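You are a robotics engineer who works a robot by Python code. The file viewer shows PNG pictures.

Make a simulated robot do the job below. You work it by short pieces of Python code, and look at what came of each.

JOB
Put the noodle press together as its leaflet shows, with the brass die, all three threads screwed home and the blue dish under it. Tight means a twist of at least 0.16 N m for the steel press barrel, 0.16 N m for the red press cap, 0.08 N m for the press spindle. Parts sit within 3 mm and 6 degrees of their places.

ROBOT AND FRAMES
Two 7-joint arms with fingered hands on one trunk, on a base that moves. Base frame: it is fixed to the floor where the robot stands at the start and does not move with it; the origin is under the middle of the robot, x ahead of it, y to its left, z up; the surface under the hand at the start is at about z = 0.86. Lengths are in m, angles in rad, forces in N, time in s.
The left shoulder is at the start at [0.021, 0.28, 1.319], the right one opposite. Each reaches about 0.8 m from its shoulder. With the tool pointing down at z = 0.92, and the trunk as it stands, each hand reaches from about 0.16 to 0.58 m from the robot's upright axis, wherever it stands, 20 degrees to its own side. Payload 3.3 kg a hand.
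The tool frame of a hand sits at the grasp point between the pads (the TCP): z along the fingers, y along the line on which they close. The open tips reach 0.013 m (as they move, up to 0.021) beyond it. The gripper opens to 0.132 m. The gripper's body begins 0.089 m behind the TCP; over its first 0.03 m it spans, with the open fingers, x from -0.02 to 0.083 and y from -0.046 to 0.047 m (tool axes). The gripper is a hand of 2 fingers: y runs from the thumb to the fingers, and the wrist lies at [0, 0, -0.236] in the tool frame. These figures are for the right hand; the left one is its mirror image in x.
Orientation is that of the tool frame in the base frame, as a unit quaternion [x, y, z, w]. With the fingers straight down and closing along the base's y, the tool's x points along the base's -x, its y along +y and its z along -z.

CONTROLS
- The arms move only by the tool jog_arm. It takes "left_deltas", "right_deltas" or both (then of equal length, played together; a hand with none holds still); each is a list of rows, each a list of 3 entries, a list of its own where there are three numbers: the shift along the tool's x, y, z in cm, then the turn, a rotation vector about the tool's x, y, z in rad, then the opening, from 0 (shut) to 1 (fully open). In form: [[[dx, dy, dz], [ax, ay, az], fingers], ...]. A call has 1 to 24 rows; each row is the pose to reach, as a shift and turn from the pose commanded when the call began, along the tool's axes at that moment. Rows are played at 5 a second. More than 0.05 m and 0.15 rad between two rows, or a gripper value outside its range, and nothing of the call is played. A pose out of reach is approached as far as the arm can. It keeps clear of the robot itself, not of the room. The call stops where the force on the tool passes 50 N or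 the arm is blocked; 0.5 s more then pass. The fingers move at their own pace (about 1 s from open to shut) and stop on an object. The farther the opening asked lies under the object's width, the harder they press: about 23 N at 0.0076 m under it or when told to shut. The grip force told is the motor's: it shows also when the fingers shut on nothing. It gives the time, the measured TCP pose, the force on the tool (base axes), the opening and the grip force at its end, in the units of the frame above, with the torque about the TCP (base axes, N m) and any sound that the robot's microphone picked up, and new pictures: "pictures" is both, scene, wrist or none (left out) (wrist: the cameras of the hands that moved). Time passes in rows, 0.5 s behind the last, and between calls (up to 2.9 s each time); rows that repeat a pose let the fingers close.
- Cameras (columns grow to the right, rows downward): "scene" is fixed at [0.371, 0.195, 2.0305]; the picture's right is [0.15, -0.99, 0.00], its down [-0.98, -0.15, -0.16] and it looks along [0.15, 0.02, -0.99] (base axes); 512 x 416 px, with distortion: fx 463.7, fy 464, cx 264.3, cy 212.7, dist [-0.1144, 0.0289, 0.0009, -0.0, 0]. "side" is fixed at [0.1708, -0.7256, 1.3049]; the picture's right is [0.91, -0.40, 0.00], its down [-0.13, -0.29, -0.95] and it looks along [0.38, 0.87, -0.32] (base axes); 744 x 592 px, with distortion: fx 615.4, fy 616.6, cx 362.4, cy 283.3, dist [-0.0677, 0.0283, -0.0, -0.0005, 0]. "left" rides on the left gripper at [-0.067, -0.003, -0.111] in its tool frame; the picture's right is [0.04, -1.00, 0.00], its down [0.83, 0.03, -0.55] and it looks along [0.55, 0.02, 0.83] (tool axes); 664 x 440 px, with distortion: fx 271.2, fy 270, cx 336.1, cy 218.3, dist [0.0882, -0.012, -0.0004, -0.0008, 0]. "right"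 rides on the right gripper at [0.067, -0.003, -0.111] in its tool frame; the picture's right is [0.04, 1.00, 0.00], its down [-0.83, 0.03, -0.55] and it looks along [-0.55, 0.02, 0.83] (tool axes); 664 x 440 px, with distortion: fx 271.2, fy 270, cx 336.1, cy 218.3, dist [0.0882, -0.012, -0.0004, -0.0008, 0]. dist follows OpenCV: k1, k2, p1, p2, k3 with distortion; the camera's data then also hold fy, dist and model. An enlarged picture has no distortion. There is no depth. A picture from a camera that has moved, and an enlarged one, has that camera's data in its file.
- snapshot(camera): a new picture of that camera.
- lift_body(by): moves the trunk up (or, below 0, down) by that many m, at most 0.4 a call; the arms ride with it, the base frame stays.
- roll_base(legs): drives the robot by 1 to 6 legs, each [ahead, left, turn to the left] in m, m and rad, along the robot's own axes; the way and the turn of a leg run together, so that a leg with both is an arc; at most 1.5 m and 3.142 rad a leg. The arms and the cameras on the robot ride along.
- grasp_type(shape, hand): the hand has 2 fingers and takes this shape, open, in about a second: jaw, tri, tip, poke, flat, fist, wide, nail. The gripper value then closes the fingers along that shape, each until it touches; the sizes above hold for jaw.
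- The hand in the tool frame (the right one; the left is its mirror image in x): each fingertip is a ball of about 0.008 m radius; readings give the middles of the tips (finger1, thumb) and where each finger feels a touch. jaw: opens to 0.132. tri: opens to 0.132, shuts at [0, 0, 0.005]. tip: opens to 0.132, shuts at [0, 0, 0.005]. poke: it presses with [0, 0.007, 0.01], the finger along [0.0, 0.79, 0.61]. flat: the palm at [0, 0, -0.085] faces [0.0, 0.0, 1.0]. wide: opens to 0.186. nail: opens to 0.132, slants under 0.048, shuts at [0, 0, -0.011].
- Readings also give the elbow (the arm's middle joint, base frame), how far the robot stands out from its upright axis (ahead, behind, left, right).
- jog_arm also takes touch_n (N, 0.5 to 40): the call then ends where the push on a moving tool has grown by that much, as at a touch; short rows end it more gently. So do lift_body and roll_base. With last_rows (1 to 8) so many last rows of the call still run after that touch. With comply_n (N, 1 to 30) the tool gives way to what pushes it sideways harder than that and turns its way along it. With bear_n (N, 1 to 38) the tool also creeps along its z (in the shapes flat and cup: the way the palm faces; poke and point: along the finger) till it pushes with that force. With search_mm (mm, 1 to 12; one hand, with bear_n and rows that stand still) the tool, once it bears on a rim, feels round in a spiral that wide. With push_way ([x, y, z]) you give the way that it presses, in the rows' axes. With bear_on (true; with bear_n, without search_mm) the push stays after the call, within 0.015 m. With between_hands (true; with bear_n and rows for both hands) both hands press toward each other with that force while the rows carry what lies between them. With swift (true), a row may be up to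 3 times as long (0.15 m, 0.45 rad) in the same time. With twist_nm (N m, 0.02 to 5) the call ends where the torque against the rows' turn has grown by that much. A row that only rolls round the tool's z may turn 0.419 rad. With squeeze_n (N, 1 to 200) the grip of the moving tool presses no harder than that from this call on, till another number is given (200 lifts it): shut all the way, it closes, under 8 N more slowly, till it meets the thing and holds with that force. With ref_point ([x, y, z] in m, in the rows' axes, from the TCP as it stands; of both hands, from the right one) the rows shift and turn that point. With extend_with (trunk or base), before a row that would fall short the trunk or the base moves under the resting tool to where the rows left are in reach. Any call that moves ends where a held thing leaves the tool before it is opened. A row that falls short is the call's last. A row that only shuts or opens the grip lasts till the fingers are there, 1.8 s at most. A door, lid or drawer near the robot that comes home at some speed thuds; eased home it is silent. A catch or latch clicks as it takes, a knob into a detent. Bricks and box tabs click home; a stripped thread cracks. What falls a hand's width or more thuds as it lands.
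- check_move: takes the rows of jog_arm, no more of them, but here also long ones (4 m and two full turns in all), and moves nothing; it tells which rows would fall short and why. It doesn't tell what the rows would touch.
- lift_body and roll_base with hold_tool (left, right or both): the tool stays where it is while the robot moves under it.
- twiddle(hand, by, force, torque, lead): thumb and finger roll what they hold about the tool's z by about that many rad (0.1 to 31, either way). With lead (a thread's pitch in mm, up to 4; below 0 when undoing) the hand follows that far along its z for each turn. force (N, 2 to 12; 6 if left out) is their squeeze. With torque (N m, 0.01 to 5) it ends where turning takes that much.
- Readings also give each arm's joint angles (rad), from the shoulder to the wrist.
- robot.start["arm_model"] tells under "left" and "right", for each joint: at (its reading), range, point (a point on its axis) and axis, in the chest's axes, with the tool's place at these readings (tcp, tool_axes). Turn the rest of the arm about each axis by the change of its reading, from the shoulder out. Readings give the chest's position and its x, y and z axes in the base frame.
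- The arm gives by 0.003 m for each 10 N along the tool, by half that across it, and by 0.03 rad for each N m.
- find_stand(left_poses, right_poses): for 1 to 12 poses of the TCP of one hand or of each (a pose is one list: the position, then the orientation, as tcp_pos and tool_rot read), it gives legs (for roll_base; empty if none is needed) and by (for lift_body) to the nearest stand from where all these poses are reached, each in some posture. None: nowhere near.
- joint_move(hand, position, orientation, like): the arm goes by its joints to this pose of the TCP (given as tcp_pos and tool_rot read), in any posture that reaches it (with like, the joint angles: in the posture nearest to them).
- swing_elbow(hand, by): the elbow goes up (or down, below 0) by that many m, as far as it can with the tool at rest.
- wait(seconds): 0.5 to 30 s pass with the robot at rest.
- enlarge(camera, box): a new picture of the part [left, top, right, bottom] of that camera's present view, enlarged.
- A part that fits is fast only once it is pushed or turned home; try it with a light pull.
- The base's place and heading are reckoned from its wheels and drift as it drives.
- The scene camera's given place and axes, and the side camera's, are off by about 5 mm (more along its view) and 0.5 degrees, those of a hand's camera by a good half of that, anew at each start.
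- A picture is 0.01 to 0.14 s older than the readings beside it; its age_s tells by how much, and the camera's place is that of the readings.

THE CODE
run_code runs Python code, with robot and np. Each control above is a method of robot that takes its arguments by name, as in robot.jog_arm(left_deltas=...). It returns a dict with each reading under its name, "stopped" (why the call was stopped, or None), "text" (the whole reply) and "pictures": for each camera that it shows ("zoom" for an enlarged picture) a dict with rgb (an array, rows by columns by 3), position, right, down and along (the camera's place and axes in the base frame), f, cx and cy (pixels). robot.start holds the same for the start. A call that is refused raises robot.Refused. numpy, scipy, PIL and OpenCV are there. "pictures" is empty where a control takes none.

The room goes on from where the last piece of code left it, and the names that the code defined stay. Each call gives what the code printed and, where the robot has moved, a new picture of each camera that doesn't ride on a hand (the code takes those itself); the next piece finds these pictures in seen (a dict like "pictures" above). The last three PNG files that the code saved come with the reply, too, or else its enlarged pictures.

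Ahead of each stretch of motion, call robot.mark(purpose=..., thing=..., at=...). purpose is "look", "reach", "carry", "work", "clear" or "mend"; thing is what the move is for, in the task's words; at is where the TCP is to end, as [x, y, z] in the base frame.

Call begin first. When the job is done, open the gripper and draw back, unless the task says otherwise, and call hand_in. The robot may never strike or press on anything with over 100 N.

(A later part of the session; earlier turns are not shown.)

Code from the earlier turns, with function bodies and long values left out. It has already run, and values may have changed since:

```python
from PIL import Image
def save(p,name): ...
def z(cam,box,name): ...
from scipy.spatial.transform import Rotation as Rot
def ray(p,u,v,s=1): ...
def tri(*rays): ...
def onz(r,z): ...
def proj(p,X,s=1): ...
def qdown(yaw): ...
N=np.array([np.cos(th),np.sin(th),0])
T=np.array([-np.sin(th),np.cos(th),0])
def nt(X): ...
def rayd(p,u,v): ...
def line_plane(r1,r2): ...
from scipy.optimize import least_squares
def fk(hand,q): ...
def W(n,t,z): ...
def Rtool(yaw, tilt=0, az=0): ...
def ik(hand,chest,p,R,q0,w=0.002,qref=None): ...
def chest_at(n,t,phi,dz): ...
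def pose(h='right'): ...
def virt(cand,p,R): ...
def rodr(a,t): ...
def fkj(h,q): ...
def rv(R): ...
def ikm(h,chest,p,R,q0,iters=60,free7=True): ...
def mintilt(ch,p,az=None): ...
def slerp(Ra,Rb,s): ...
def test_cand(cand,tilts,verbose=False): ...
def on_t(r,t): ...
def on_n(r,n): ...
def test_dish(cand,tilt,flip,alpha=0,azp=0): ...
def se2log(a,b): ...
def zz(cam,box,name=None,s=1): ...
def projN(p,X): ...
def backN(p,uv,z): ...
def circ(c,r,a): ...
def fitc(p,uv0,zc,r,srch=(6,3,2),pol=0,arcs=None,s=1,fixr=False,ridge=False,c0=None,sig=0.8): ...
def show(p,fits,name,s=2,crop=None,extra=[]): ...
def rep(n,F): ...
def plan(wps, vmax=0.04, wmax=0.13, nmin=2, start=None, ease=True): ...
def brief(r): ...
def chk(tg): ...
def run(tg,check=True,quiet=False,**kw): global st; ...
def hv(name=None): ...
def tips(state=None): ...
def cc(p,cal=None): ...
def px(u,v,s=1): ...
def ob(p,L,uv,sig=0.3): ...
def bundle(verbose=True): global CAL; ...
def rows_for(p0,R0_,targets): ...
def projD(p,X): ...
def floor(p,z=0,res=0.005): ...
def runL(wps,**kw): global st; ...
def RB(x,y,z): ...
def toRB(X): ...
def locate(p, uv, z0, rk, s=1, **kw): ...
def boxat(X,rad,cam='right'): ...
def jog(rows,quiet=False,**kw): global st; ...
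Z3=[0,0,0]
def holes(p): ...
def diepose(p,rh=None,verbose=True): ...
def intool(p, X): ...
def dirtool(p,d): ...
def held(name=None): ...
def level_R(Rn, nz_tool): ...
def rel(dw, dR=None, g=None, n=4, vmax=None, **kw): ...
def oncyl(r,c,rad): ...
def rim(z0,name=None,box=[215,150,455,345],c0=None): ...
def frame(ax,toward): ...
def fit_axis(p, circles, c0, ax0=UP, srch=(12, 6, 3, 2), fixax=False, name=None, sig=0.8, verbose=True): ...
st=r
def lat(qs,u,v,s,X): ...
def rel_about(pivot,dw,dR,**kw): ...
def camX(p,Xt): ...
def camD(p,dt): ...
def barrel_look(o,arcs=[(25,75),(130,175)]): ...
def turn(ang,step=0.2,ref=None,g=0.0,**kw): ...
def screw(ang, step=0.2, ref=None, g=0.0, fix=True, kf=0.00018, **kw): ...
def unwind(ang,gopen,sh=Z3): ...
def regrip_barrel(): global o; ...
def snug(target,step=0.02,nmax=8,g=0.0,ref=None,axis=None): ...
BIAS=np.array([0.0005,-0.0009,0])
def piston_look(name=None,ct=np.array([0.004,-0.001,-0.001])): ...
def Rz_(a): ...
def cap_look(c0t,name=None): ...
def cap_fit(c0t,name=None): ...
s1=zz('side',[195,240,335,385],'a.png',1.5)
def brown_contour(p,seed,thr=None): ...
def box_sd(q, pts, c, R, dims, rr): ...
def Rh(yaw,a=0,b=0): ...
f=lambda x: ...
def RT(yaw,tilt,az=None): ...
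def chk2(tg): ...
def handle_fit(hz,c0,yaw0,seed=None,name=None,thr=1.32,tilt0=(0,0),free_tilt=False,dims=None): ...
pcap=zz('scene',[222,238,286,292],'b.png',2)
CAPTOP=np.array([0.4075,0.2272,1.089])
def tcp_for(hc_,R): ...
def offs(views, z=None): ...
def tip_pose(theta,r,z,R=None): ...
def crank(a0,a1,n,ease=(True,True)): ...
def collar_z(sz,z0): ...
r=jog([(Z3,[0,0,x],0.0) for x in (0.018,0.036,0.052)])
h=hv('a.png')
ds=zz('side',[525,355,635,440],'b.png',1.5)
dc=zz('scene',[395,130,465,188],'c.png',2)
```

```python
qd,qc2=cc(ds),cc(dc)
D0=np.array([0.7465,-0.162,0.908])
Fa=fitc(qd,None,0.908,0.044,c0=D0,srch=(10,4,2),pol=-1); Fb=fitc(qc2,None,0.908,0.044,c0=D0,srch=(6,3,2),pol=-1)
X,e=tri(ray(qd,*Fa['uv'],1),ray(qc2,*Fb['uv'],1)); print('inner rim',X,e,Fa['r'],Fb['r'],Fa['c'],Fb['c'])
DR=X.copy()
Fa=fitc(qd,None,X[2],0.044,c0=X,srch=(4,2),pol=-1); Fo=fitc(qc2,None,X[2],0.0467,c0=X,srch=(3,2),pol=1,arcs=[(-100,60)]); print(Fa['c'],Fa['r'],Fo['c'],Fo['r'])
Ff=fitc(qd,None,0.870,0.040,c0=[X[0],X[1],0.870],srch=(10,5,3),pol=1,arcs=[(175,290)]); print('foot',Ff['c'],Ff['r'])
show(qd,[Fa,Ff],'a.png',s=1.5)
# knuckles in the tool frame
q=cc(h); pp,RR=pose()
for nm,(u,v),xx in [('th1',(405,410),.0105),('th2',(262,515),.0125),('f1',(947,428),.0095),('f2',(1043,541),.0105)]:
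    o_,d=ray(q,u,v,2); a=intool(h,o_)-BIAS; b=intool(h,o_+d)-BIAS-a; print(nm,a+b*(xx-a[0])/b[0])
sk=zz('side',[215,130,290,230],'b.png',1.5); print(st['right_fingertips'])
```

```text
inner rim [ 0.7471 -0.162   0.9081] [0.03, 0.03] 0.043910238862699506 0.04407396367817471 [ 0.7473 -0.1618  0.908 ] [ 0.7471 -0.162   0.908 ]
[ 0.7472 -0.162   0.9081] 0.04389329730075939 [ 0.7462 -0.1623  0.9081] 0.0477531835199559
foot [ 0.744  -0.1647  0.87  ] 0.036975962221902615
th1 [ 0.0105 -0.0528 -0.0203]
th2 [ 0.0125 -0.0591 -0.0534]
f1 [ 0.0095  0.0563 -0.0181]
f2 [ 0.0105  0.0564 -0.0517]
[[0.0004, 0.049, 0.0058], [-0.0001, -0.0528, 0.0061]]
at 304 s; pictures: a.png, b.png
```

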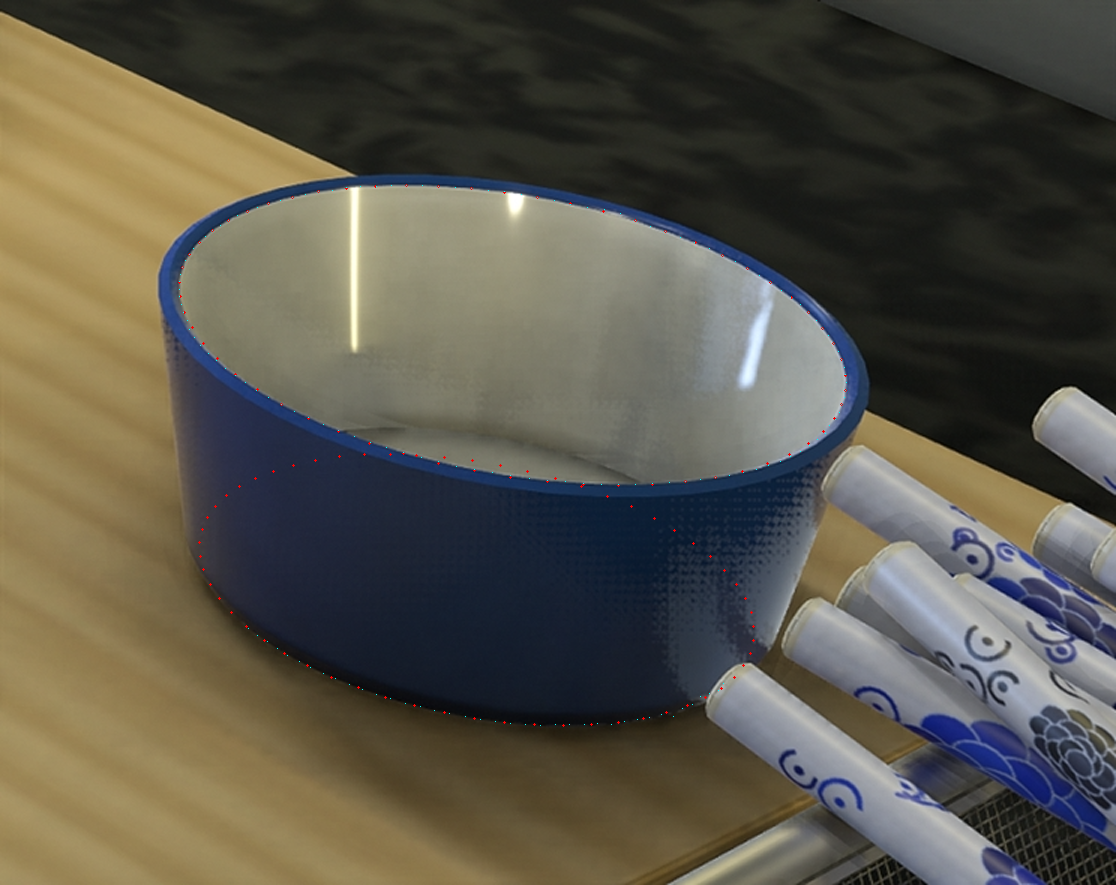

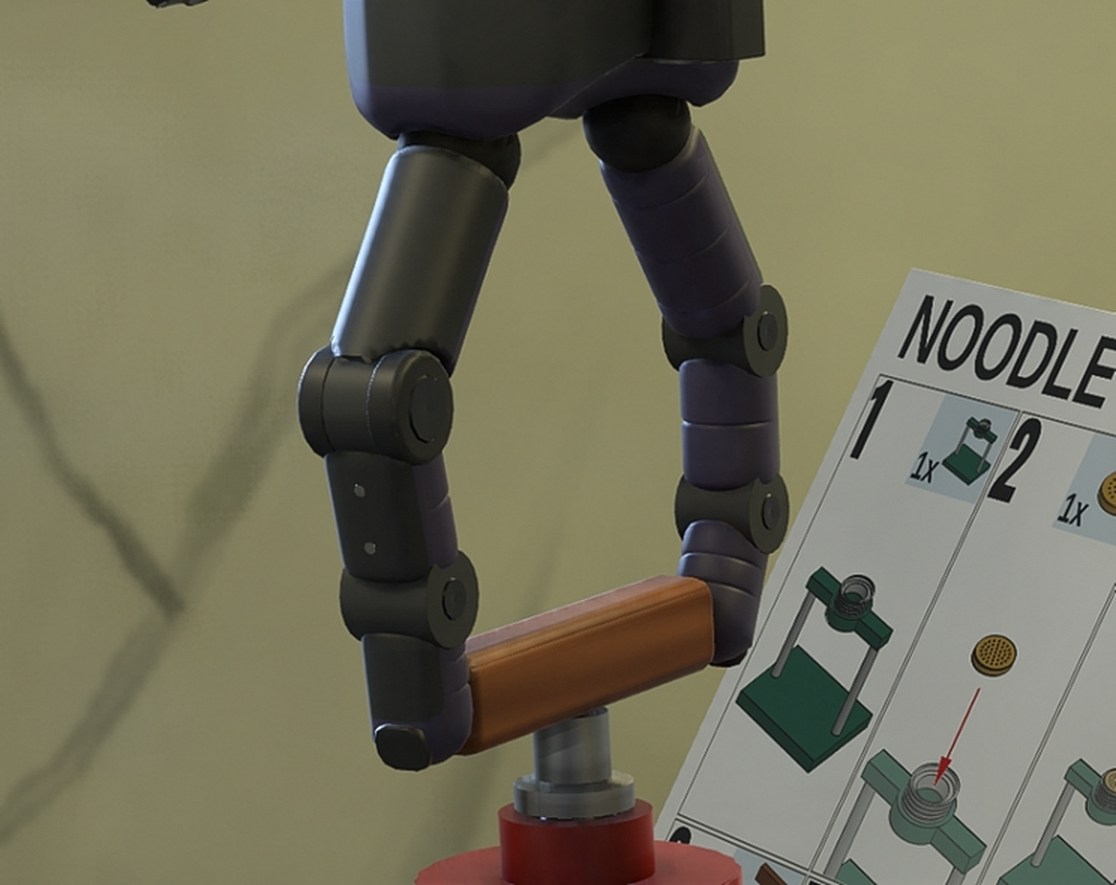

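```python
q1=cc(s1)
Fw=fitc(q1,None,0.8746,0.0408,c0=[0.408,0.228,0.8746],ridge=True,srch=(8,4,2),arcs=[(40,290)]); print('white (side)',Fw['c'],Fw['r'])
Fw2=fitc(cc(pcap),None,0.8746,0.0408,c0=[0.408,0.228,0.8746],ridge=True,srch=(8,4,2),arcs=[(125,255),(-55,-35)],fixr=True); print('white (scene)',Fw2['c'],Fw2['r'])
P1=onz(ray(q1,418,548,1.5),0.8746); P2=onz(ray(q1,663,733,1.5),0.8746); print(P1,P2,(P1+P2)/2,np.linalg.norm(P1-P2),np.degrees(np.arctan2(*(P1-P2)[[1,0]])))
for nm,uv,X in [('beam near bottom',(667,420),P2),('ring bottom',(516,340),CAPTOP)]: print(nm,lat(q1,*uv,1.5,X)[0])
k1=zz('scene',[440,140,512,230],'a.png',2); k2=zz('side',[560,370,700,480],'b.png',1.5)
```

```text
white (side) [0.4087 0.2287 0.8746] 0.04090909009886221
white (scene) [0.409  0.2284 0.8746] 0.0408
[0.3937 0.3028 0.8746] [0.4228 0.1505 0.8746] [0.4083 0.2267 0.8746] 0.1550949457859995 100.81223961600901
beam near bottom [0.4271 0.1493 0.9632]
ring bottom [0.4079 0.2271 0.9628]
at 304 s; pictures: a.png, b.png
```

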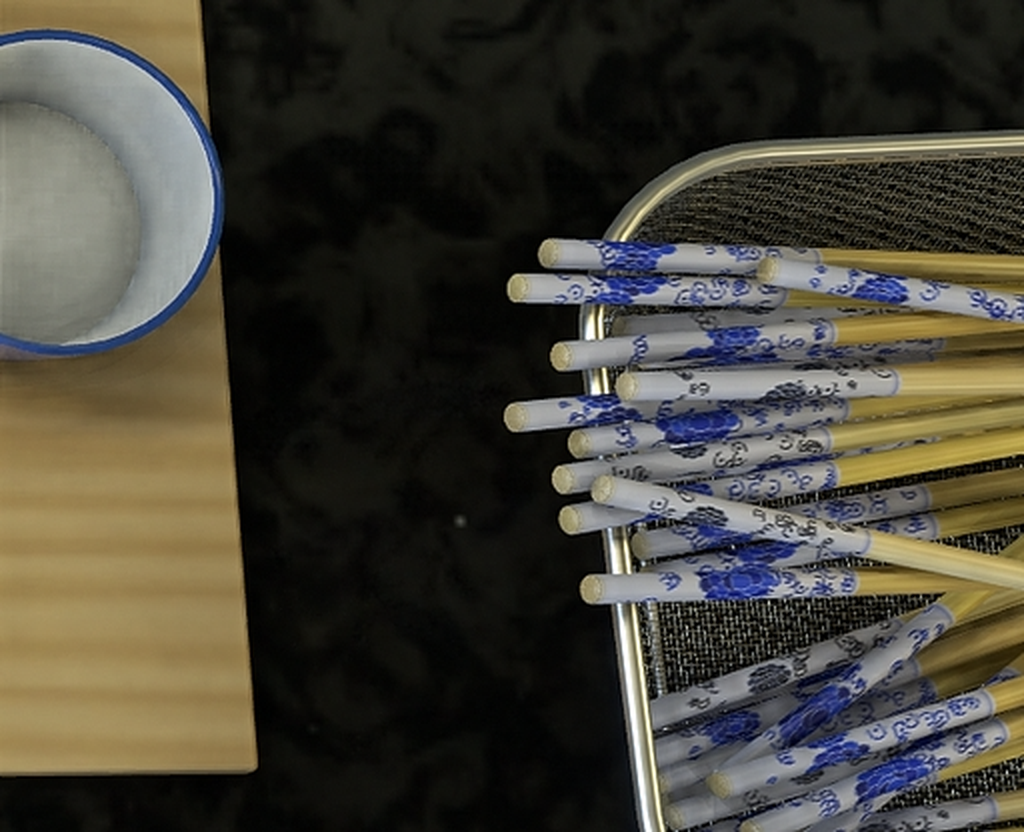

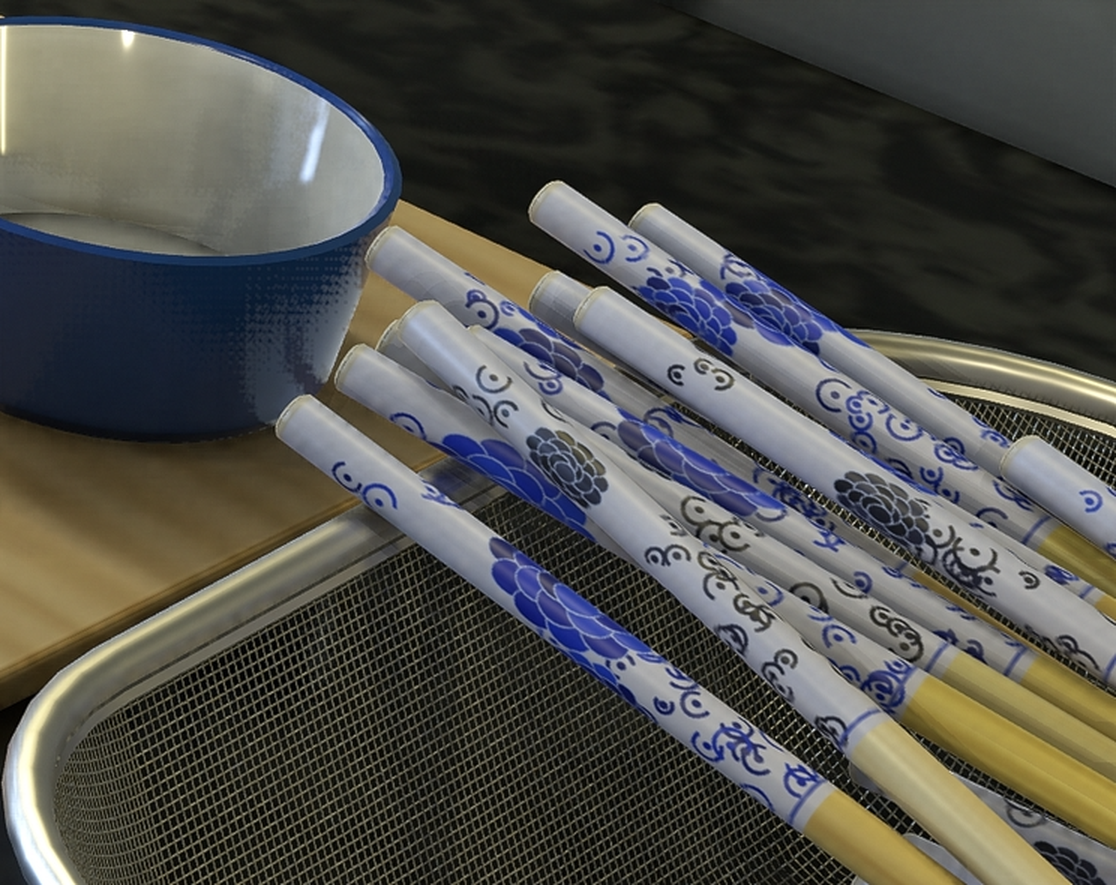

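```python
qa,qb=cc(k1),cc(k2); CH=[]
for a,b in [((517,288),(546,201)),((514,416),(383,247)),((592,590),(293,416)),((602,488),(416,320)),((549,253),(645,218))]:
    X,e=tri(ray(qa,*a,2),ray(qb,*b,1.5)); CH.append(X); print(nt(X),e)
AX0=np.array([0.4078,0.2272,0]); aS=np.radians(10.6); NS=np.array([np.cos(aS),np.sin(aS),0]); TS=np.array([-np.sin(aS),np.cos(aS),0])
def S(n,t,z): return AX0+n*NS+t*TS+np.array([0,0,z])
def hand_spheres(half):
    out=[]
    for sg,k1_,k2_ in((1,0.006,0.007),(-1,0.003,0.009)):
        P=[(0,sg*half,0.005,0.0085),(0,sg*(half+k1_),-0.019,0.0125),(0,sg*(half+k2_),-0.053,0.015),(0,sg*0.03,-0.092,0.014)]
        for i in range(3):
            for s in np.linspace(0,1,5): out.append(np.array(P[i])*(1-s)+np.array(P[i+1])*s)
    for y in(-0.027,0,0.027):
        for z in(-0.108,-0.13): out.append([0,y,z,0.021])
    out+= [[-0.035,0,-0.13,0.016],[0.07,0,-0.115,0.02],[0,0,-0.17,0.035],[0,0,-0.236,0.045]]
    return np.array(out)
def clear_stand(X,r):
    d=X-AX0; n=d@NS; t=d@TS; z=X[:,2]; rr=np.hypot(n,t)
    post=np.hypot(np.hypot(n,np.abs(t)-0.0776),np.maximum(z-0.965,0))-0.0085
    beam=np.linalg.norm(np.maximum(np.c_[np.abs(n)-0.0125,np.abs(t)-0.09,np.abs(z-0.969)-0.007],0),axis=1)
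    ring=np.linalg.norm(np.maximum(np.c_[rr-0.037,np.abs(z-0.979)-0.017],0),axis=1)
    bar=np.linalg.norm(np.maximum(np.c_[rr-0.03,np.abs(z-1.04)-0.05],0),axis=1)
    return np.minimum.reduce([post,beam,ring,bar])-r
def clear_chop(X,r):
    return np.min([np.linalg.norm(X-(c-s*T+[0,0,-0.3*s]),axis=1) for c in CH for s in (0,0.02,0.04)],0)-r-0.004
def clr(p,R,half,dish=None):
    Hs=hand_spheres(half); X=Hs[:,:3]@R.T+p; out=[clear_stand(X,Hs[:,3]).min(),clear_chop(X,Hs[:,3]).min(),(X[:,2]-Hs[:,3]).min()]
    if dish is not None:
        a=np.linspace(0,6.28,40); out.append(clear_stand(dish+0.047*np.c_[np.cos(a),np.sin(a),0*a],0).min())
    return np.round(out,4)
TD=48; HG=0.011
def dpose(rim,az,tilt=TD):
    R=RT(az,tilt); return rim-[0,0,HG]-0.0048*R[:,2],R
for az in (0,10,20): print('pick',az,clr(*dpose(DR,az),0.062))
for az in (10.6,15,20): print('place',az,clr(*dpose(S(0,0,0.9136),az),0.0505),clr(*dpose(S(0,0,0.9136),az),0.056))
for tilt in (42,45,48):
  for azs in ([10,15,20,22,20,14,10.6,10.6],[10,10,10,10,10,10.6,10.6,10.6]):
    rims=[DR,DR+[0,0,0.035],W(0.55,-0.15,0.97),W(0.40,0.0,0.95),S(-0.085,-0.06,0.93),S(-0.065,-0.005,0.922),S(-0.03,0,0.919),S(0,0,0.9136)]
    tg=[(pose()[0]+[0,0,0.04],pose()[1],.8),(W(0.55,-0.1,1.1),RT(0,25),.8)]+[(*dpose(r_,a_,tilt),0) for r_,a_ in zip(rims,azs)]
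    print(tilt,azs,chk2(tg)[0])
```

```text
[ 0.6637 -0.3977  0.9544] [0.0, 0.0]
[ 0.6287 -0.3931  0.9553] [0.01, 0.01]
[ 0.5822 -0.4111  0.9511] [0.09, 0.09]
[ 0.6079 -0.4124  0.9589] [0.22, 0.22]
[ 0.6736 -0.408   0.953 ] [0.22, 0.22]
pick 0 [0.2954 0.0281 0.8885]
pick 10 [0.3243 0.0187 0.8885]
pick 20 [0.3391 0.0152 0.8885]
place 10.6 [0.0062 0.5147 0.894 ] [0.0016 0.5095 0.894 ]
place 15 [0.0056 0.5102 0.894 ] [0.0005 0.5049 0.894 ]
place 20 [0.0026 0.5054 0.894 ] [-0.0027  0.5     0.894 ]
42 [10, 15, 20, 22, 20, 14, 10.6, 10.6] row 6, 7 (row 6: joint 3, 5 at its end (1 is at the shoulder); short by 0.128 m and 0.017 rad; another posture of the arm reaches the last pose; with extend_with the robot looks for a place from which the rows are in reach)
42 [10, 10, 10, 10, 10, 10.6, 10.6, 10.6] row 6, 7 (row 6: joint 3, 5 at its end (1 is at the shoulder); short by 0.149 m and 0.0 rad; another posture of the arm reaches the last pose; with extend_with the robot looks for a place from which the rows are in reach)
45 [10, 15, 20, 22, 20, 14, 10.6, 10.6] None
45 [10, 10, 10, 10, 10, 10.6, 10.6, 10.6] row 6, 7, 8 (row 6: joint 3, 5 at its end (1 is at the shoulder); short by 0.182 m and 0.0 rad; another posture of the arm reaches the last pose; with extend_with the robot looks for a place from which the rows are in reach)
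48 [10, 15, 20, 22, 20, 14, 10.6, 10.6] row 6, 7, 8, 9, 10 (row 6: joint 5 at its end (1 is at the shoulder); short by 0.181 m and 0.035 rad; another posture of the arm reaches the last pose; with extend_with the robot looks for a place from which the rows are in reach)
48 [10, 10, 10, 10, 10, 10.6, 10.6, 10.6] None
at 304 s; pictures: scene, side
```

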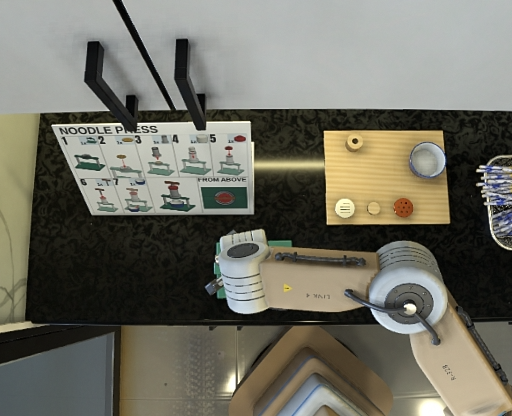

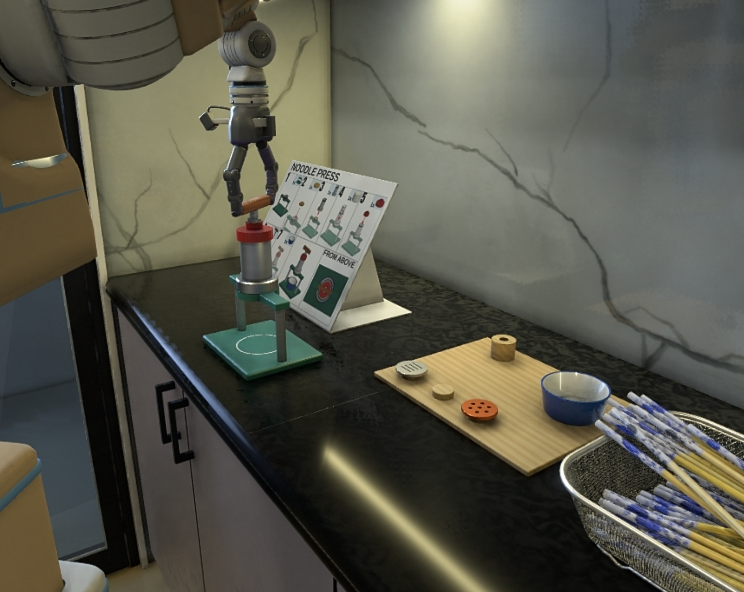

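```python
am=robot.start['arm_model']['right']; print(am)
print({k:v for k,v in st.items() if 'chest' in k or 'base' in k or 'stand' in k})
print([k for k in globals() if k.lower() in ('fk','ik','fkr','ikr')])
```

```text
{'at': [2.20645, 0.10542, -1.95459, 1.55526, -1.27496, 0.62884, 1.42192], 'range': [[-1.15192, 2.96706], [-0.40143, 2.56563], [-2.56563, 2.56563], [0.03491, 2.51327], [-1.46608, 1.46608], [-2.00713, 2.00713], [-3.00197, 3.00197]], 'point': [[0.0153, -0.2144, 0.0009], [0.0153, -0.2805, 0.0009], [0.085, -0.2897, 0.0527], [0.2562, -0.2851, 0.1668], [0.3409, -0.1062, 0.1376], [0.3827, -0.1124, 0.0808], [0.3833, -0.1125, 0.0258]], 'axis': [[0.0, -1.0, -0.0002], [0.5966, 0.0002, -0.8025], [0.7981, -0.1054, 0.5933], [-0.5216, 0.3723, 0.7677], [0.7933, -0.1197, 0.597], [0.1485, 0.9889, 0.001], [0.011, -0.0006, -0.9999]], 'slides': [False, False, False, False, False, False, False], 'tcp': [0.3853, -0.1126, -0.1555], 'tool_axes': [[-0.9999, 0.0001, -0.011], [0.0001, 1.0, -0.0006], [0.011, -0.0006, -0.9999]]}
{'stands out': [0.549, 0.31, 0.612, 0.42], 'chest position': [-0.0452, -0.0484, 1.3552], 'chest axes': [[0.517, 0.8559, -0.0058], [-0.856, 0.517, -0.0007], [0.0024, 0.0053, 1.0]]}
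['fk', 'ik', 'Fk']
at 304 s; pictures: none, as the robot has not moved
```

```python
PT=np.array(am['point']); AXS=np.array(am['axis']); AXS/=np.linalg.norm(AXS,axis=1)[:,None]; Q0=np.array(am['at']); RG=np.array(am['range'])
CP=np.array(st['chest position']); CA=np.array(st['chest axes']).T
def FK(q,cp=None,ca=None):
    cp=CP if cp is None else cp; ca=CA if ca is None else ca
    R=np.eye(3); t=np.zeros(3); pts=[]
    for i in range(7):
        pts.append(R@PT[i]+t); Q=Rot.from_rotvec(AXS[i]*(q[i]-Q0[i])).as_matrix(); t=t+R@(PT[i]-Q@PT[i]); R=R@Q
    return cp+ca@(R@np.array(am['tcp'])+t),ca@R@np.array(am['tool_axes']).T,np.array(pts)@ca.T+cp
qn=np.array(st['right_joint angles']); print(FK(qn)[0],pose()[0])
def IK(p,R,q0,cp=None,ca=None,fix=None):
    def f(q):
        a,b,_=FK(q,cp,ca); e=np.r_[(a-p)*10,rv(b@R.T)]
        return np.r_[e,(q-q0)*1e-3] if fix is None else np.r_[e,q[fix[0]]-fix[1]]
    so=least_squares(f,np.clip(q0,RG[:,0]+1e-3,RG[:,1]-1e-3),bounds=(RG[:,0],RG[:,1])); return so.x,np.linalg.norm(so.fun[:6])
def family(p,R,q0,cp=None,ca=None):
    out=[]
    for j3 in np.arange(-2.5,-0.3,0.2):
        q,e=IK(p,R,q0,cp,ca,fix=(2,j3))
        if e<2e-3: out.append(q); q0=q
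    return out
def mar(q): return np.minimum(q-RG[:,0],RG[:,1]-q)
rims=[DR,W(0.55,-0.15,0.97),W(0.40,0.0,0.95),S(-0.085,-0.06,0.93),S(-0.065,-0.005,0.922),S(-0.03,0,0.919),S(0,0,0.9136)]
for r_ in rims:
    p_,R_=dpose(r_,10.6,46); F_=family(p_,R_,np.array([1.7,0.4,-2.0,1.5,-1.2,-0.3,1.6])); print(nt(r_))
    for q in F_: print('    ',np.round(q,2),round(mar(q).min(),2),np.round(nt(FK(q)[2][3]),2))
```

```text
[0.4086 0.2228 1.1232] [0.4094 0.2277 1.1204]
[ 0.7056 -0.2942  0.9081]
     [ 1.26  1.33 -2.5   1.34  0.13 -0.52  0.9 ] 0.07 [ 0.43 -0.34  1.31]
     [ 1.12  1.36 -2.3   1.34  0.11 -0.51  0.84] 0.27 [ 0.42 -0.35  1.3 ]
     [ 0.97  1.38 -2.1   1.34  0.09 -0.51  0.78] 0.47 [ 0.42 -0.36  1.3 ]
     [ 0.81  1.39 -1.9   1.34  0.08 -0.51  0.74] 0.67 [ 0.41 -0.36  1.3 ]
     [ 0.65  1.4  -1.7   1.34  0.06 -0.51  0.69] 0.87 [ 0.41 -0.37  1.29]
     [ 0.49  1.4  -1.5   1.34  0.05 -0.5   0.65] 1.07 [ 0.4  -0.37  1.29]
     [ 0.33  1.4  -1.3   1.34  0.04 -0.5   0.61] 1.17 [ 0.4  -0.38  1.29]
     [ 0.17  1.38 -1.1   1.34  0.02 -0.5   0.56] 1.17 [ 0.39 -0.38  1.28]
     [ 0.02  1.37 -0.9   1.34  0.01 -0.5   0.51] 1.17 [ 0.39 -0.39  1.28]
     [-0.12  1.34 -0.7   1.34 -0.01 -0.5   0.45] 1.03 [ 0.38 -0.39  1.27]
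     [-0.24  1.29 -0.5   1.34 -0.04 -0.5   0.36] 0.91 [ 0.37 -0.4   1.26]
[ 0.55 -0.15  0.97]
     [ 1.58  1.   -2.5   2.11 -1.09 -1.19  2.05] 0.07 [ 0.46 -0.24  1.33]
     [ 1.46  1.1  -2.3   2.11 -1.11 -1.22  1.92] 0.27 [ 0.45 -0.27  1.32]
     [ 1.32  1.17 -2.1   2.11 -1.11 -1.25  1.8 ] 0.36 [ 0.45 -0.29  1.31]
     [ 1.17  1.22 -1.9   2.11 -1.09 -1.27  1.69] 0.37 [ 0.44 -0.31  1.3 ]
     [ 1.    1.26 -1.7   2.11 -1.06 -1.28  1.59] 0.4 [ 0.43 -0.32  1.29]
     [ 0.83  1.28 -1.5   2.12 -1.02 -1.3   1.49] 0.4 [ 0.42 -0.33  1.28]
     [ 0.65  1.29 -1.3   2.12 -0.96 -1.31  1.38] 0.39 [ 0.42 -0.34  1.28]
     [ 0.46  1.3  -1.1   2.12 -0.88 -1.32  1.25] 0.39 [ 0.41 -0.35  1.27]
     [ 0.27  1.3  -0.9   2.13 -0.77 -1.33  1.1 ] 0.38 [ 0.4  -0.36  1.26]
     [ 0.06  1.29 -0.7   2.14 -0.59 -1.34  0.9 ] 0.38 [ 0.39 -0.38  1.26]
     [-0.23  1.23 -0.5   2.15 -0.07 -1.34  0.37] 0.37 [ 0.37 -0.39  1.24]
[0.4  0.   0.95]
     [ 0.61  0.68 -1.5   2.08  0.03 -1.96  0.56] 0.05 [ 0.38 -0.22  1.16]
     [ 0.48  0.67 -1.3   2.07 -0.19 -1.96  0.64] 0.05 [ 0.37 -0.23  1.14]
     [ 0.37  0.62 -1.1   2.07 -0.42 -1.97  0.71] 0.04 [ 0.35 -0.24  1.13]
     [ 0.26  0.55 -0.9   2.06 -0.67 -1.99  0.79] 0.02 [ 0.32 -0.24  1.11]
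[0.3573 0.0896 0.93  ]
     [ 0.65  0.34 -1.5   1.73  0.07 -1.96  0.51] 0.04 [ 0.33 -0.13  1.13]
     [ 0.56  0.32 -1.3   1.73 -0.27 -1.97  0.68] 0.04 [ 0.32 -0.14  1.12]
     [ 0.47  0.27 -1.1   1.7  -0.62 -2.    0.86] 0.01 [ 0.3  -0.14  1.1 ]
[0.3771 0.1446 0.922 ]
     [ 1.37 -0.37 -2.5   1.2  -1.39 -0.34  2.63] 0.03 [0.25 0.06 1.28]
     [ 0.66  0.2  -1.3   1.46 -0.22 -1.83  0.59] 0.18 [ 0.31 -0.1   1.13]
     [ 0.61  0.14 -1.1   1.4  -0.72 -1.85  0.92] 0.15 [ 0.3  -0.09  1.12]
     [ 0.59  0.02 -0.9   1.25 -1.27 -1.92  1.32] 0.09 [ 0.27 -0.07  1.12]
[0.4121 0.1497 0.919 ]
     [ 1.37 -0.3  -2.5   1.14 -1.32 -0.37  2.51] 0.07 [0.27 0.05 1.28]
     [ 1.3  -0.21 -2.3   1.08 -1.42 -0.55  2.41] 0.04 [0.28 0.04 1.26]
[0.4421 0.1499 0.9136]
     [ 1.36 -0.23 -2.5   1.08 -1.26 -0.4   2.41] 0.07 [0.28 0.04 1.27]
     [ 1.3  -0.15 -2.3   1.04 -1.34 -0.57  2.3 ] 0.12 [0.3  0.03 1.26]
     [ 1.23 -0.09 -2.1   1.   -1.4  -0.74  2.19] 0.06 [0.31 0.02 1.25]
     [ 1.16 -0.03 -1.9   0.97 -1.45 -0.92  2.08] 0.02 [0.31 0.01 1.23]
     [ 1.    0.05 -1.5   0.96 -1.46 -1.27  1.84] 0.0 [ 0.32 -0.02  1.2 ]
     [ 0.91  0.08 -1.3   1.   -1.4  -1.45  1.66] 0.06 [ 0.32 -0.04  1.18]
at 304 s; pictures: none, as the robot has not moved
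```

```python
rims=[DR,W(0.55,-0.15,0.96),W(0.40,0.0,0.95),S(-0.085,-0.06,0.93),S(-0.065,-0.005,0.922),S(0,0,0.9136)]
def evalb(dn,dt,dz,azs,tilt=46,j3=-2.1):
    cp=CP+dn*N+dt*T+[0,0,dz]; q=np.array([1.0,1.3,j3,1.3,0.1,-0.5,0.8]); out=[]
    for r_,a_ in zip(rims,azs):
        p_,R_=dpose(r_,a_,tilt); q2,e=IK(p_,R_,q,cp,CA,fix=(2,j3))
        if e>2e-3: q2,e=IK(p_,R_,np.array([1.3,0.2,j3,1.4,-1.0,-0.6,2.0]),cp,CA,fix=(2,j3))
        q=q2; m=mar(q); out.append('%5.2f(j%d)'%(m.min(),m.argmin()+1) if e<2e-3 else ' -%4.2f    '%e)
    return ' '.join(out)
for dz in (0,-0.08):
  for dn in (0,-0.08,-0.14):
    for dt in (0,0.1,0.2):
        print(dn,dt,dz,evalb(dn,dt,dz,[5,15,20,22,18,12]))
```

```text
0 0 0  0.47(j3)  0.39(j4)  0.15(j6)  0.09(j6)  -0.11      0.07(j5)
0 0.1 0  0.47(j3)  0.40(j4)  0.17(j4)  0.09(j6)  0.11(j6)  0.06(j5)
0 0.2 0  0.47(j3)  0.47(j3)  0.12(j4)  0.07(j6)  0.13(j6)  0.28(j6)
-0.08 0 0  0.47(j3)  0.47(j3)  0.34(j5)  -0.08      0.10(j5)  0.32(j5)
-0.08 0.1 0  0.43(j4)  0.47(j3)  0.29(j4)  0.34(j6)  0.00(j5)  0.15(j5)
-0.08 0.2 0  -0.26      0.47(j3)  -0.03      0.28(j4)  0.40(j6)  0.07(j5)
-0.14 0 0  -0.22      0.47(j3)  0.24(j5)  0.17(j5)  0.32(j5)  0.47(j3)
-0.14 0.1 0  -0.39      0.47(j3)  0.43(j4)  0.00(j5)  0.18(j5)  0.44(j5)
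-0.14 0.2 0  -0.67      0.47(j3)  0.40(j4)  0.09(j5)  0.20(j5)  0.47(j3)
0 0 -0.08  0.47(j3)  0.00(j5)  -0.25      -0.18      -0.14      -0.09    
0 0.1 -0.08  0.47(j3)  0.16(j4)  -0.43      -0.30      -0.22      -0.19    
0 0.2 -0.08  0.47(j3)  0.31(j4)  -0.40      -0.49      -0.34      -0.31    
-0.08 0 -0.08  0.47(j3)  0.47(j3)  -0.19      -0.15      -0.06      0.09(j5)
-0.08 0.1 -0.08  0.47(j3)  0.45(j4)  0.04(j4)  0.17(j6)  0.09(j6)  -0.06    
-0.08 0.2 -0.08  -0.01      0.40(j2)  -0.10      -0.02      0.16(j4)  0.19(j5)
-0.14 0 -0.08  0.47(j3)  0.47(j3)  -0.04      -0.04      0.09(j5)  0.28(j5)
-0.14 0.1 -0.08  -0.07      0.47(j3)  -0.01      -0.12      -0.06      0.16(j5)
-0.14 0.2 -0.08  -0.35      0.47(j3)  0.14(j4)  0.12(j4)  0.28(j5)  0.15(j5)
at 304 s; pictures: none, as the robot has not moved
```

```python
for dz in (0.06,0.12):
  for dn in (0,-0.06,-0.2):
    for dt in (0,0.1):
        print(dn,dt,dz,evalb(dn,dt,dz,[5,15,20,22,18,12],tilt=44))
for dn,dt in [(-0.2,0),(-0.2,0.15),(-0.25,0.15),(-0.25,0.25),(-0.3,0.2)]: print(dn,dt,0,evalb(dn,dt,0,[5,15,20,22,18,12],tilt=46))
print(robot.start['text'][:1500])
```

```text
0 0 0.06  0.47(j3)  0.47(j3)  0.31(j6)  0.05(j5)  0.12(j5)  0.30(j2)
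0 0.1 0.06  0.47(j3)  0.47(j3)  0.33(j6)  0.27(j6)  0.28(j6)  0.09(j5)
-0.06 0 0.06  0.46(j4)  0.47(j3)  -0.01      0.08(j5)  0.30(j5)  0.38(j2)
-0.06 0.1 0.06  -0.13      0.47(j3)  0.47(j3)  0.44(j6)  0.07(j5)  0.37(j5)
-0.2 0 0.06  -1.04      0.47(j3)  0.47(j3)  0.47(j3)  0.47(j3)  -0.17    
-0.2 0.1 0.06  -1.19      0.47(j3)  0.47(j3)  0.47(j3)  0.47(j3)  0.47(j3)
0 0 0.12  0.47(j3)  0.47(j3)  -0.00      0.23(j5)  0.23(j2)  -0.01    
0 0.1 0.12  -0.11      0.47(j3)  0.44(j6)  0.42(j6)  0.20(j5)  0.46(j5)
-0.06 0 0.12  -0.33      0.47(j3)  0.47(j3)  0.47(j3)  0.34(j2)  -0.06    
-0.06 0.1 0.12  -0.50      0.47(j3)  0.47(j3)  0.47(j3)  0.47(j3)  0.47(j3)
-0.2 0 0.12  -1.39      0.47(j3)  0.47(j3)  0.47(j3)  -0.09      -0.42    
-0.2 0.1 0.12  -1.53      0.47(j3)  0.47(j3)  0.47(j3)  0.47(j3)  -0.06    
-0.2 0 0  -0.72      0.47(j3)  0.47(j3)  0.47(j3)  0.47(j3)  -0.01    
-0.2 0.15 0  -0.99      0.47(j3)  0.47(j3)  0.47(j3)  0.47(j3)  0.47(j3)
-0.25 0.15 0  -1.40      0.47(j3)  0.47(j3)  0.47(j3)  0.47(j3)  0.47(j3)
-0.25 0.25 0  -1.70      0.42(j4)  0.47(j3)  0.47(j3)  0.47(j3)  0.47(j3)
-0.3 0.2 0  -1.95      -0.15      0.47(j3)  0.47(j3)  0.47(j3)  0.47(j3)
clock: 0.0
left_tcp_pos: [0.2556, 0.1221, 1.1657]
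left_tool_rot: [0.0, 1.0, 0.001, -0.001]
left_force: [-0.4, -0.7, 1.3]
left_torque: [-0.02, 0.02, 0.0]
left_width: 0.1316
left_gripper_force: 0.0
left_shape: jaw
left_fingertips: [[-0.0001, 0.0742, 0.0046], [0.0001, -0.0747, 0.0052]]
left_joint angles: [2.176, 0.276, -1.536, 2.215, -1.356, 0.574, -1.127]
left_elbow: [0.2578, 0.3317, 1.4819]
right_tcp_pos: [0.3932, -0.1128, 1.1567]
right_tool_rot: [-0.001, 1.0, -0.001, -0.001]
right_force: [-0.2, -0.3, -0.4]
right_torque: [0.01, 0.02, 0.01]
right_width: 0.1317
right_gripper_force: 0.1
right_shape: jaw
right_fingertips: [[0.0001, 0.0734, 0.0046], [0.0004, -0.0736, 0.0049]]
right_joint angles: [2.206, 0.105, -1.955, 1.555, -1.276, 0.628, 1.422]
right_elbow: [0.2636, -0.2877, 1.4829]
trunk travel left (down, up): [-0.6, 0.161]
robot x, y, heading: [-0.0024, 0.001, -0.004]
stands out: [0.437, 0.28, 0.393, 0.347]
chest position: [0.0063, 0.0001, 1.3189]
chest axes: [[1.0, 0.0, -0.0085], [0.0, 1.0, -0.0002], [0.0085, 0.0002, 1.0]]
at 304 s; pictures: none, as the robot has not moved
```

```python
def showb(dn,dt,dz,azs=[5,15,20,22,18,12],tilt=46,j3=-2.1):
    cp=CP+dn*N+dt*T+[0,0,dz]; q=np.array([1.0,1.3,j3,1.3,0.1,-0.5,0.8]); print('base',dn,dt,dz)
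    for r_,a_ in list(zip(rims,azs))[2:]:
        p_,R_=dpose(r_,a_,tilt); q,e=IK(p_,R_,np.array([1.3,0.3,j3,1.4,-0.8,-0.6,1.8]),cp,CA,fix=(2,j3)); print('   ',np.round(q,2),round(e,3))
for c_ in [(-0.1,0.1,0.08),(-0.14,0.1,0.06),(-0.14,0.14,0.08),(-0.2,0.15,0),(-0.22,0.12,0.0),(-0.25,0.15,0)]: showb(*c_)
hl=robot.snapshot(camera='left')['pictures']['left']; hl['cam']='left'; Image.fromarray(hl['rgb']).resize((1328,880),Image.LANCZOS).save('a.png')
print(st['text'][900:]); print(nt(np.array(st['left_tcp_pos'])),nt(np.array(st['left_elbow'])))
```

```text
base -0.1 0.1 0.08
    [ 0.75  0.98 -2.1   1.84  0.77 -1.28  0.2 ] 0.0
    [ 1.01  0.5  -2.1   1.63 -1.1  -1.32  1.97] 0.0
    [ 1.06  0.34 -2.1   1.35 -1.05 -1.12  1.92] 0.0
    [ 1.07  0.34 -2.1   1.09 -0.84 -0.93  1.69] 0.0
base -0.14 0.1 0.06
    [ 0.94  1.09 -2.1   1.86  0.24 -1.21  0.59] 0.0
    [ 1.09  0.66 -2.1   1.69 -0.81 -1.27  1.62] 0.0
    [ 1.13  0.44 -2.1   1.39 -0.94 -1.07  1.77] 0.0
    [ 1.13  0.41 -2.1   1.08 -0.78 -0.86  1.58] 0.0
base -0.14 0.14 0.08
    [ 0.78  1.13 -2.1   1.8   0.54 -1.11  0.39] 0.0
    [ 0.87  0.85 -2.1   1.73  0.2  -1.3   0.69] 0.0
    [ 1.05  0.56 -2.1   1.46 -0.73 -1.15  1.59] 0.0
    [ 1.07  0.51 -2.1   1.16 -0.65 -0.93  1.5 ] 0.0
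base -0.2 0.15 0
    [ 1.15  1.39 -2.1   1.94  0.02 -0.99  0.6 ] 0.0
    [ 1.21  1.06 -2.1   1.91 -0.4  -1.19  1.06] 0.0
    [ 1.29  0.76 -2.1   1.65 -0.85 -1.06  1.55] 0.0
    [ 1.29  0.7  -2.1   1.32 -0.74 -0.85  1.44] 0.0
base -0.22 0.12 0.0
    [ 1.24  1.29 -2.1   1.85 -0.19 -0.97  0.77] 0.0
    [ 1.27  0.95 -2.1   1.79 -0.57 -1.1   1.22] 0.0
    [ 1.31  0.68 -2.1   1.5  -0.81 -0.96  1.5 ] 0.0
    [ 1.28  0.59 -2.1   1.12 -0.72 -0.74  1.39] 0.0
base -0.25 0.15 0
    [ 1.23  1.36 -2.1   1.76 -0.11 -0.83  0.67] 0.0
    [ 1.24  1.08 -2.1   1.76 -0.32 -1.02  0.94] 0.0
    [ 1.3   0.81 -2.1   1.5  -0.62 -0.92  1.29] 0.0
    [ 1.27  0.68 -2.1   1.09 -0.6  -0.69  1.26] 0.0
ol's z of: [0.349, -5.934]
trunk travel left (down, up): [-0.637, 0.124]
robot x, y, heading: [-0.047, -0.0535, 1.026]
stands out: [0.549, 0.31, 0.612, 0.42]
chest position: [-0.0452, -0.0484, 1.3552]
chest axes: [[0.517, 0.8559, -0.0058], [-0.856, 0.517, -0.0007], [0.0024, 0.0053, 1.0]]
[-0.229   0.3551  0.9679] [-0.3718  0.4231  1.3238]
at 304 s; pictures: a.png
```

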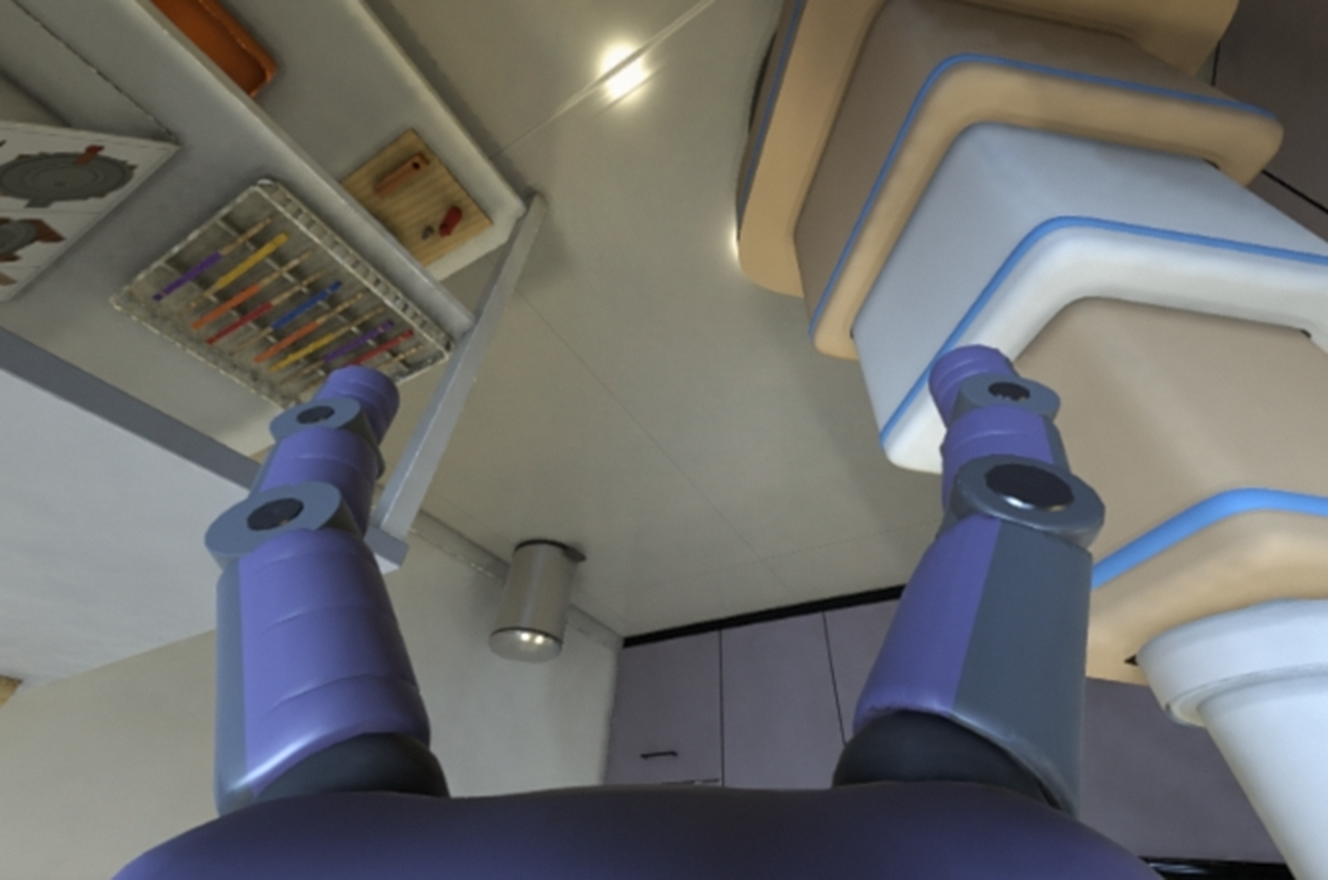

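```python
leg=onz(ray(hl,540,196,2),0.0); print('leg foot',nt(leg))
o_,d=ray(hl,405,548,2); s=((leg-o_)[:2]@d[:2])/(d[:2]@d[:2]); top=o_+s*d; print('top corner',nt(top))
for uv in [(0,328),(260,462),(405,545)]: print('top edge',nt(onz(ray(hl,*uv,2),top[2])))
for uv in [(740,190),(745,270),(780,30)]: print('base',nt(onz(ray(hl,*uv,2),0.15)), nt(onz(ray(hl,*uv,2),0.28)))
print(nt(np.array([-0.047,-0.0535,0])))
```

```text
leg foot [-0.6897  0.1778  0.    ]
top corner [-0.6798  0.1597  0.7822]
top edge [-0.6844  0.4816  0.7822]
top edge [-0.6716  0.3148  0.7822]
top edge [-0.6747  0.1638  0.7822]
base [-0.3207  0.0532  0.15  ] [-0.3003  0.1076  0.28  ]
base [-0.3775 -0.0848  0.15  ] [-0.349  -0.0106  0.28  ]
base [-0.1792  0.2208  0.15  ] [-0.1791  0.2512  0.28  ]
[-0.0559 -0.0441  0.    ]
at 304 s; pictures: none, as the robot has not moved
```

```python
TD=46; AZP=3
gD,RD=dpose(DR+0.001*N,AZP,TD); preD=gD-0.05*RD[:,2]
p0,R0=pose()
robot.mark(purpose='clear',thing='press spindle',at=list(map(float,p0+[0,0,0.035])))
r=jog([(Z3,Z3,0.82)],quiet=True); p0,R0=pose()
tg=plan([(p0+[0,0,0.032],R0,0.82),(W(0.48,0.06,1.165),RT(-33,9,0),0.83),(W(0.57,-0.14,1.10),RT(-12,28,0),0.84),(W(0.645,-0.28,0.985),RT(AZP-2,44),0.84),(preD,RD,0.84)],vmax=0.04)
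print(len(tg),chk(tg)); print(np.array([clr(a,b,0.064) for a,b,_ in tg])[3:].min(0))
robot.mark(purpose='reach',thing='blue dish',at=list(map(float,gD)))
r=run(tg)
h=hv('a.png'); sz=zz('side',[225,185,285,240],'b.png',1.5)
```

```text
18 None
[0.0865 0.0204 0.9232]
t 310.0 stopped: None | tcp [ 0.7092 -0.1646  0.9351] nt [ 0.6678 -0.2899] z-axis [ 0.7189  0.039  -0.694 ] yaw 2.9
   F [-0.2, -0.9, 0.0] M [0.01, -0.01, 0.0] w 0.1102 grip 0.0 q [1.45, 1.51, -2.429, 1.656, -0.101, -0.759, 0.867] elbow [ 0.4079 -0.3806  1.3284]
    right_fingertips: [[-0.0004, 0.0627, 0.0049], [-0.0001, -0.064, 0.0048]]
    right joints allow a turn about the tool's z of: [2.094, -3.84]
at 310 s; pictures: scene, side, a.png, b.png
```

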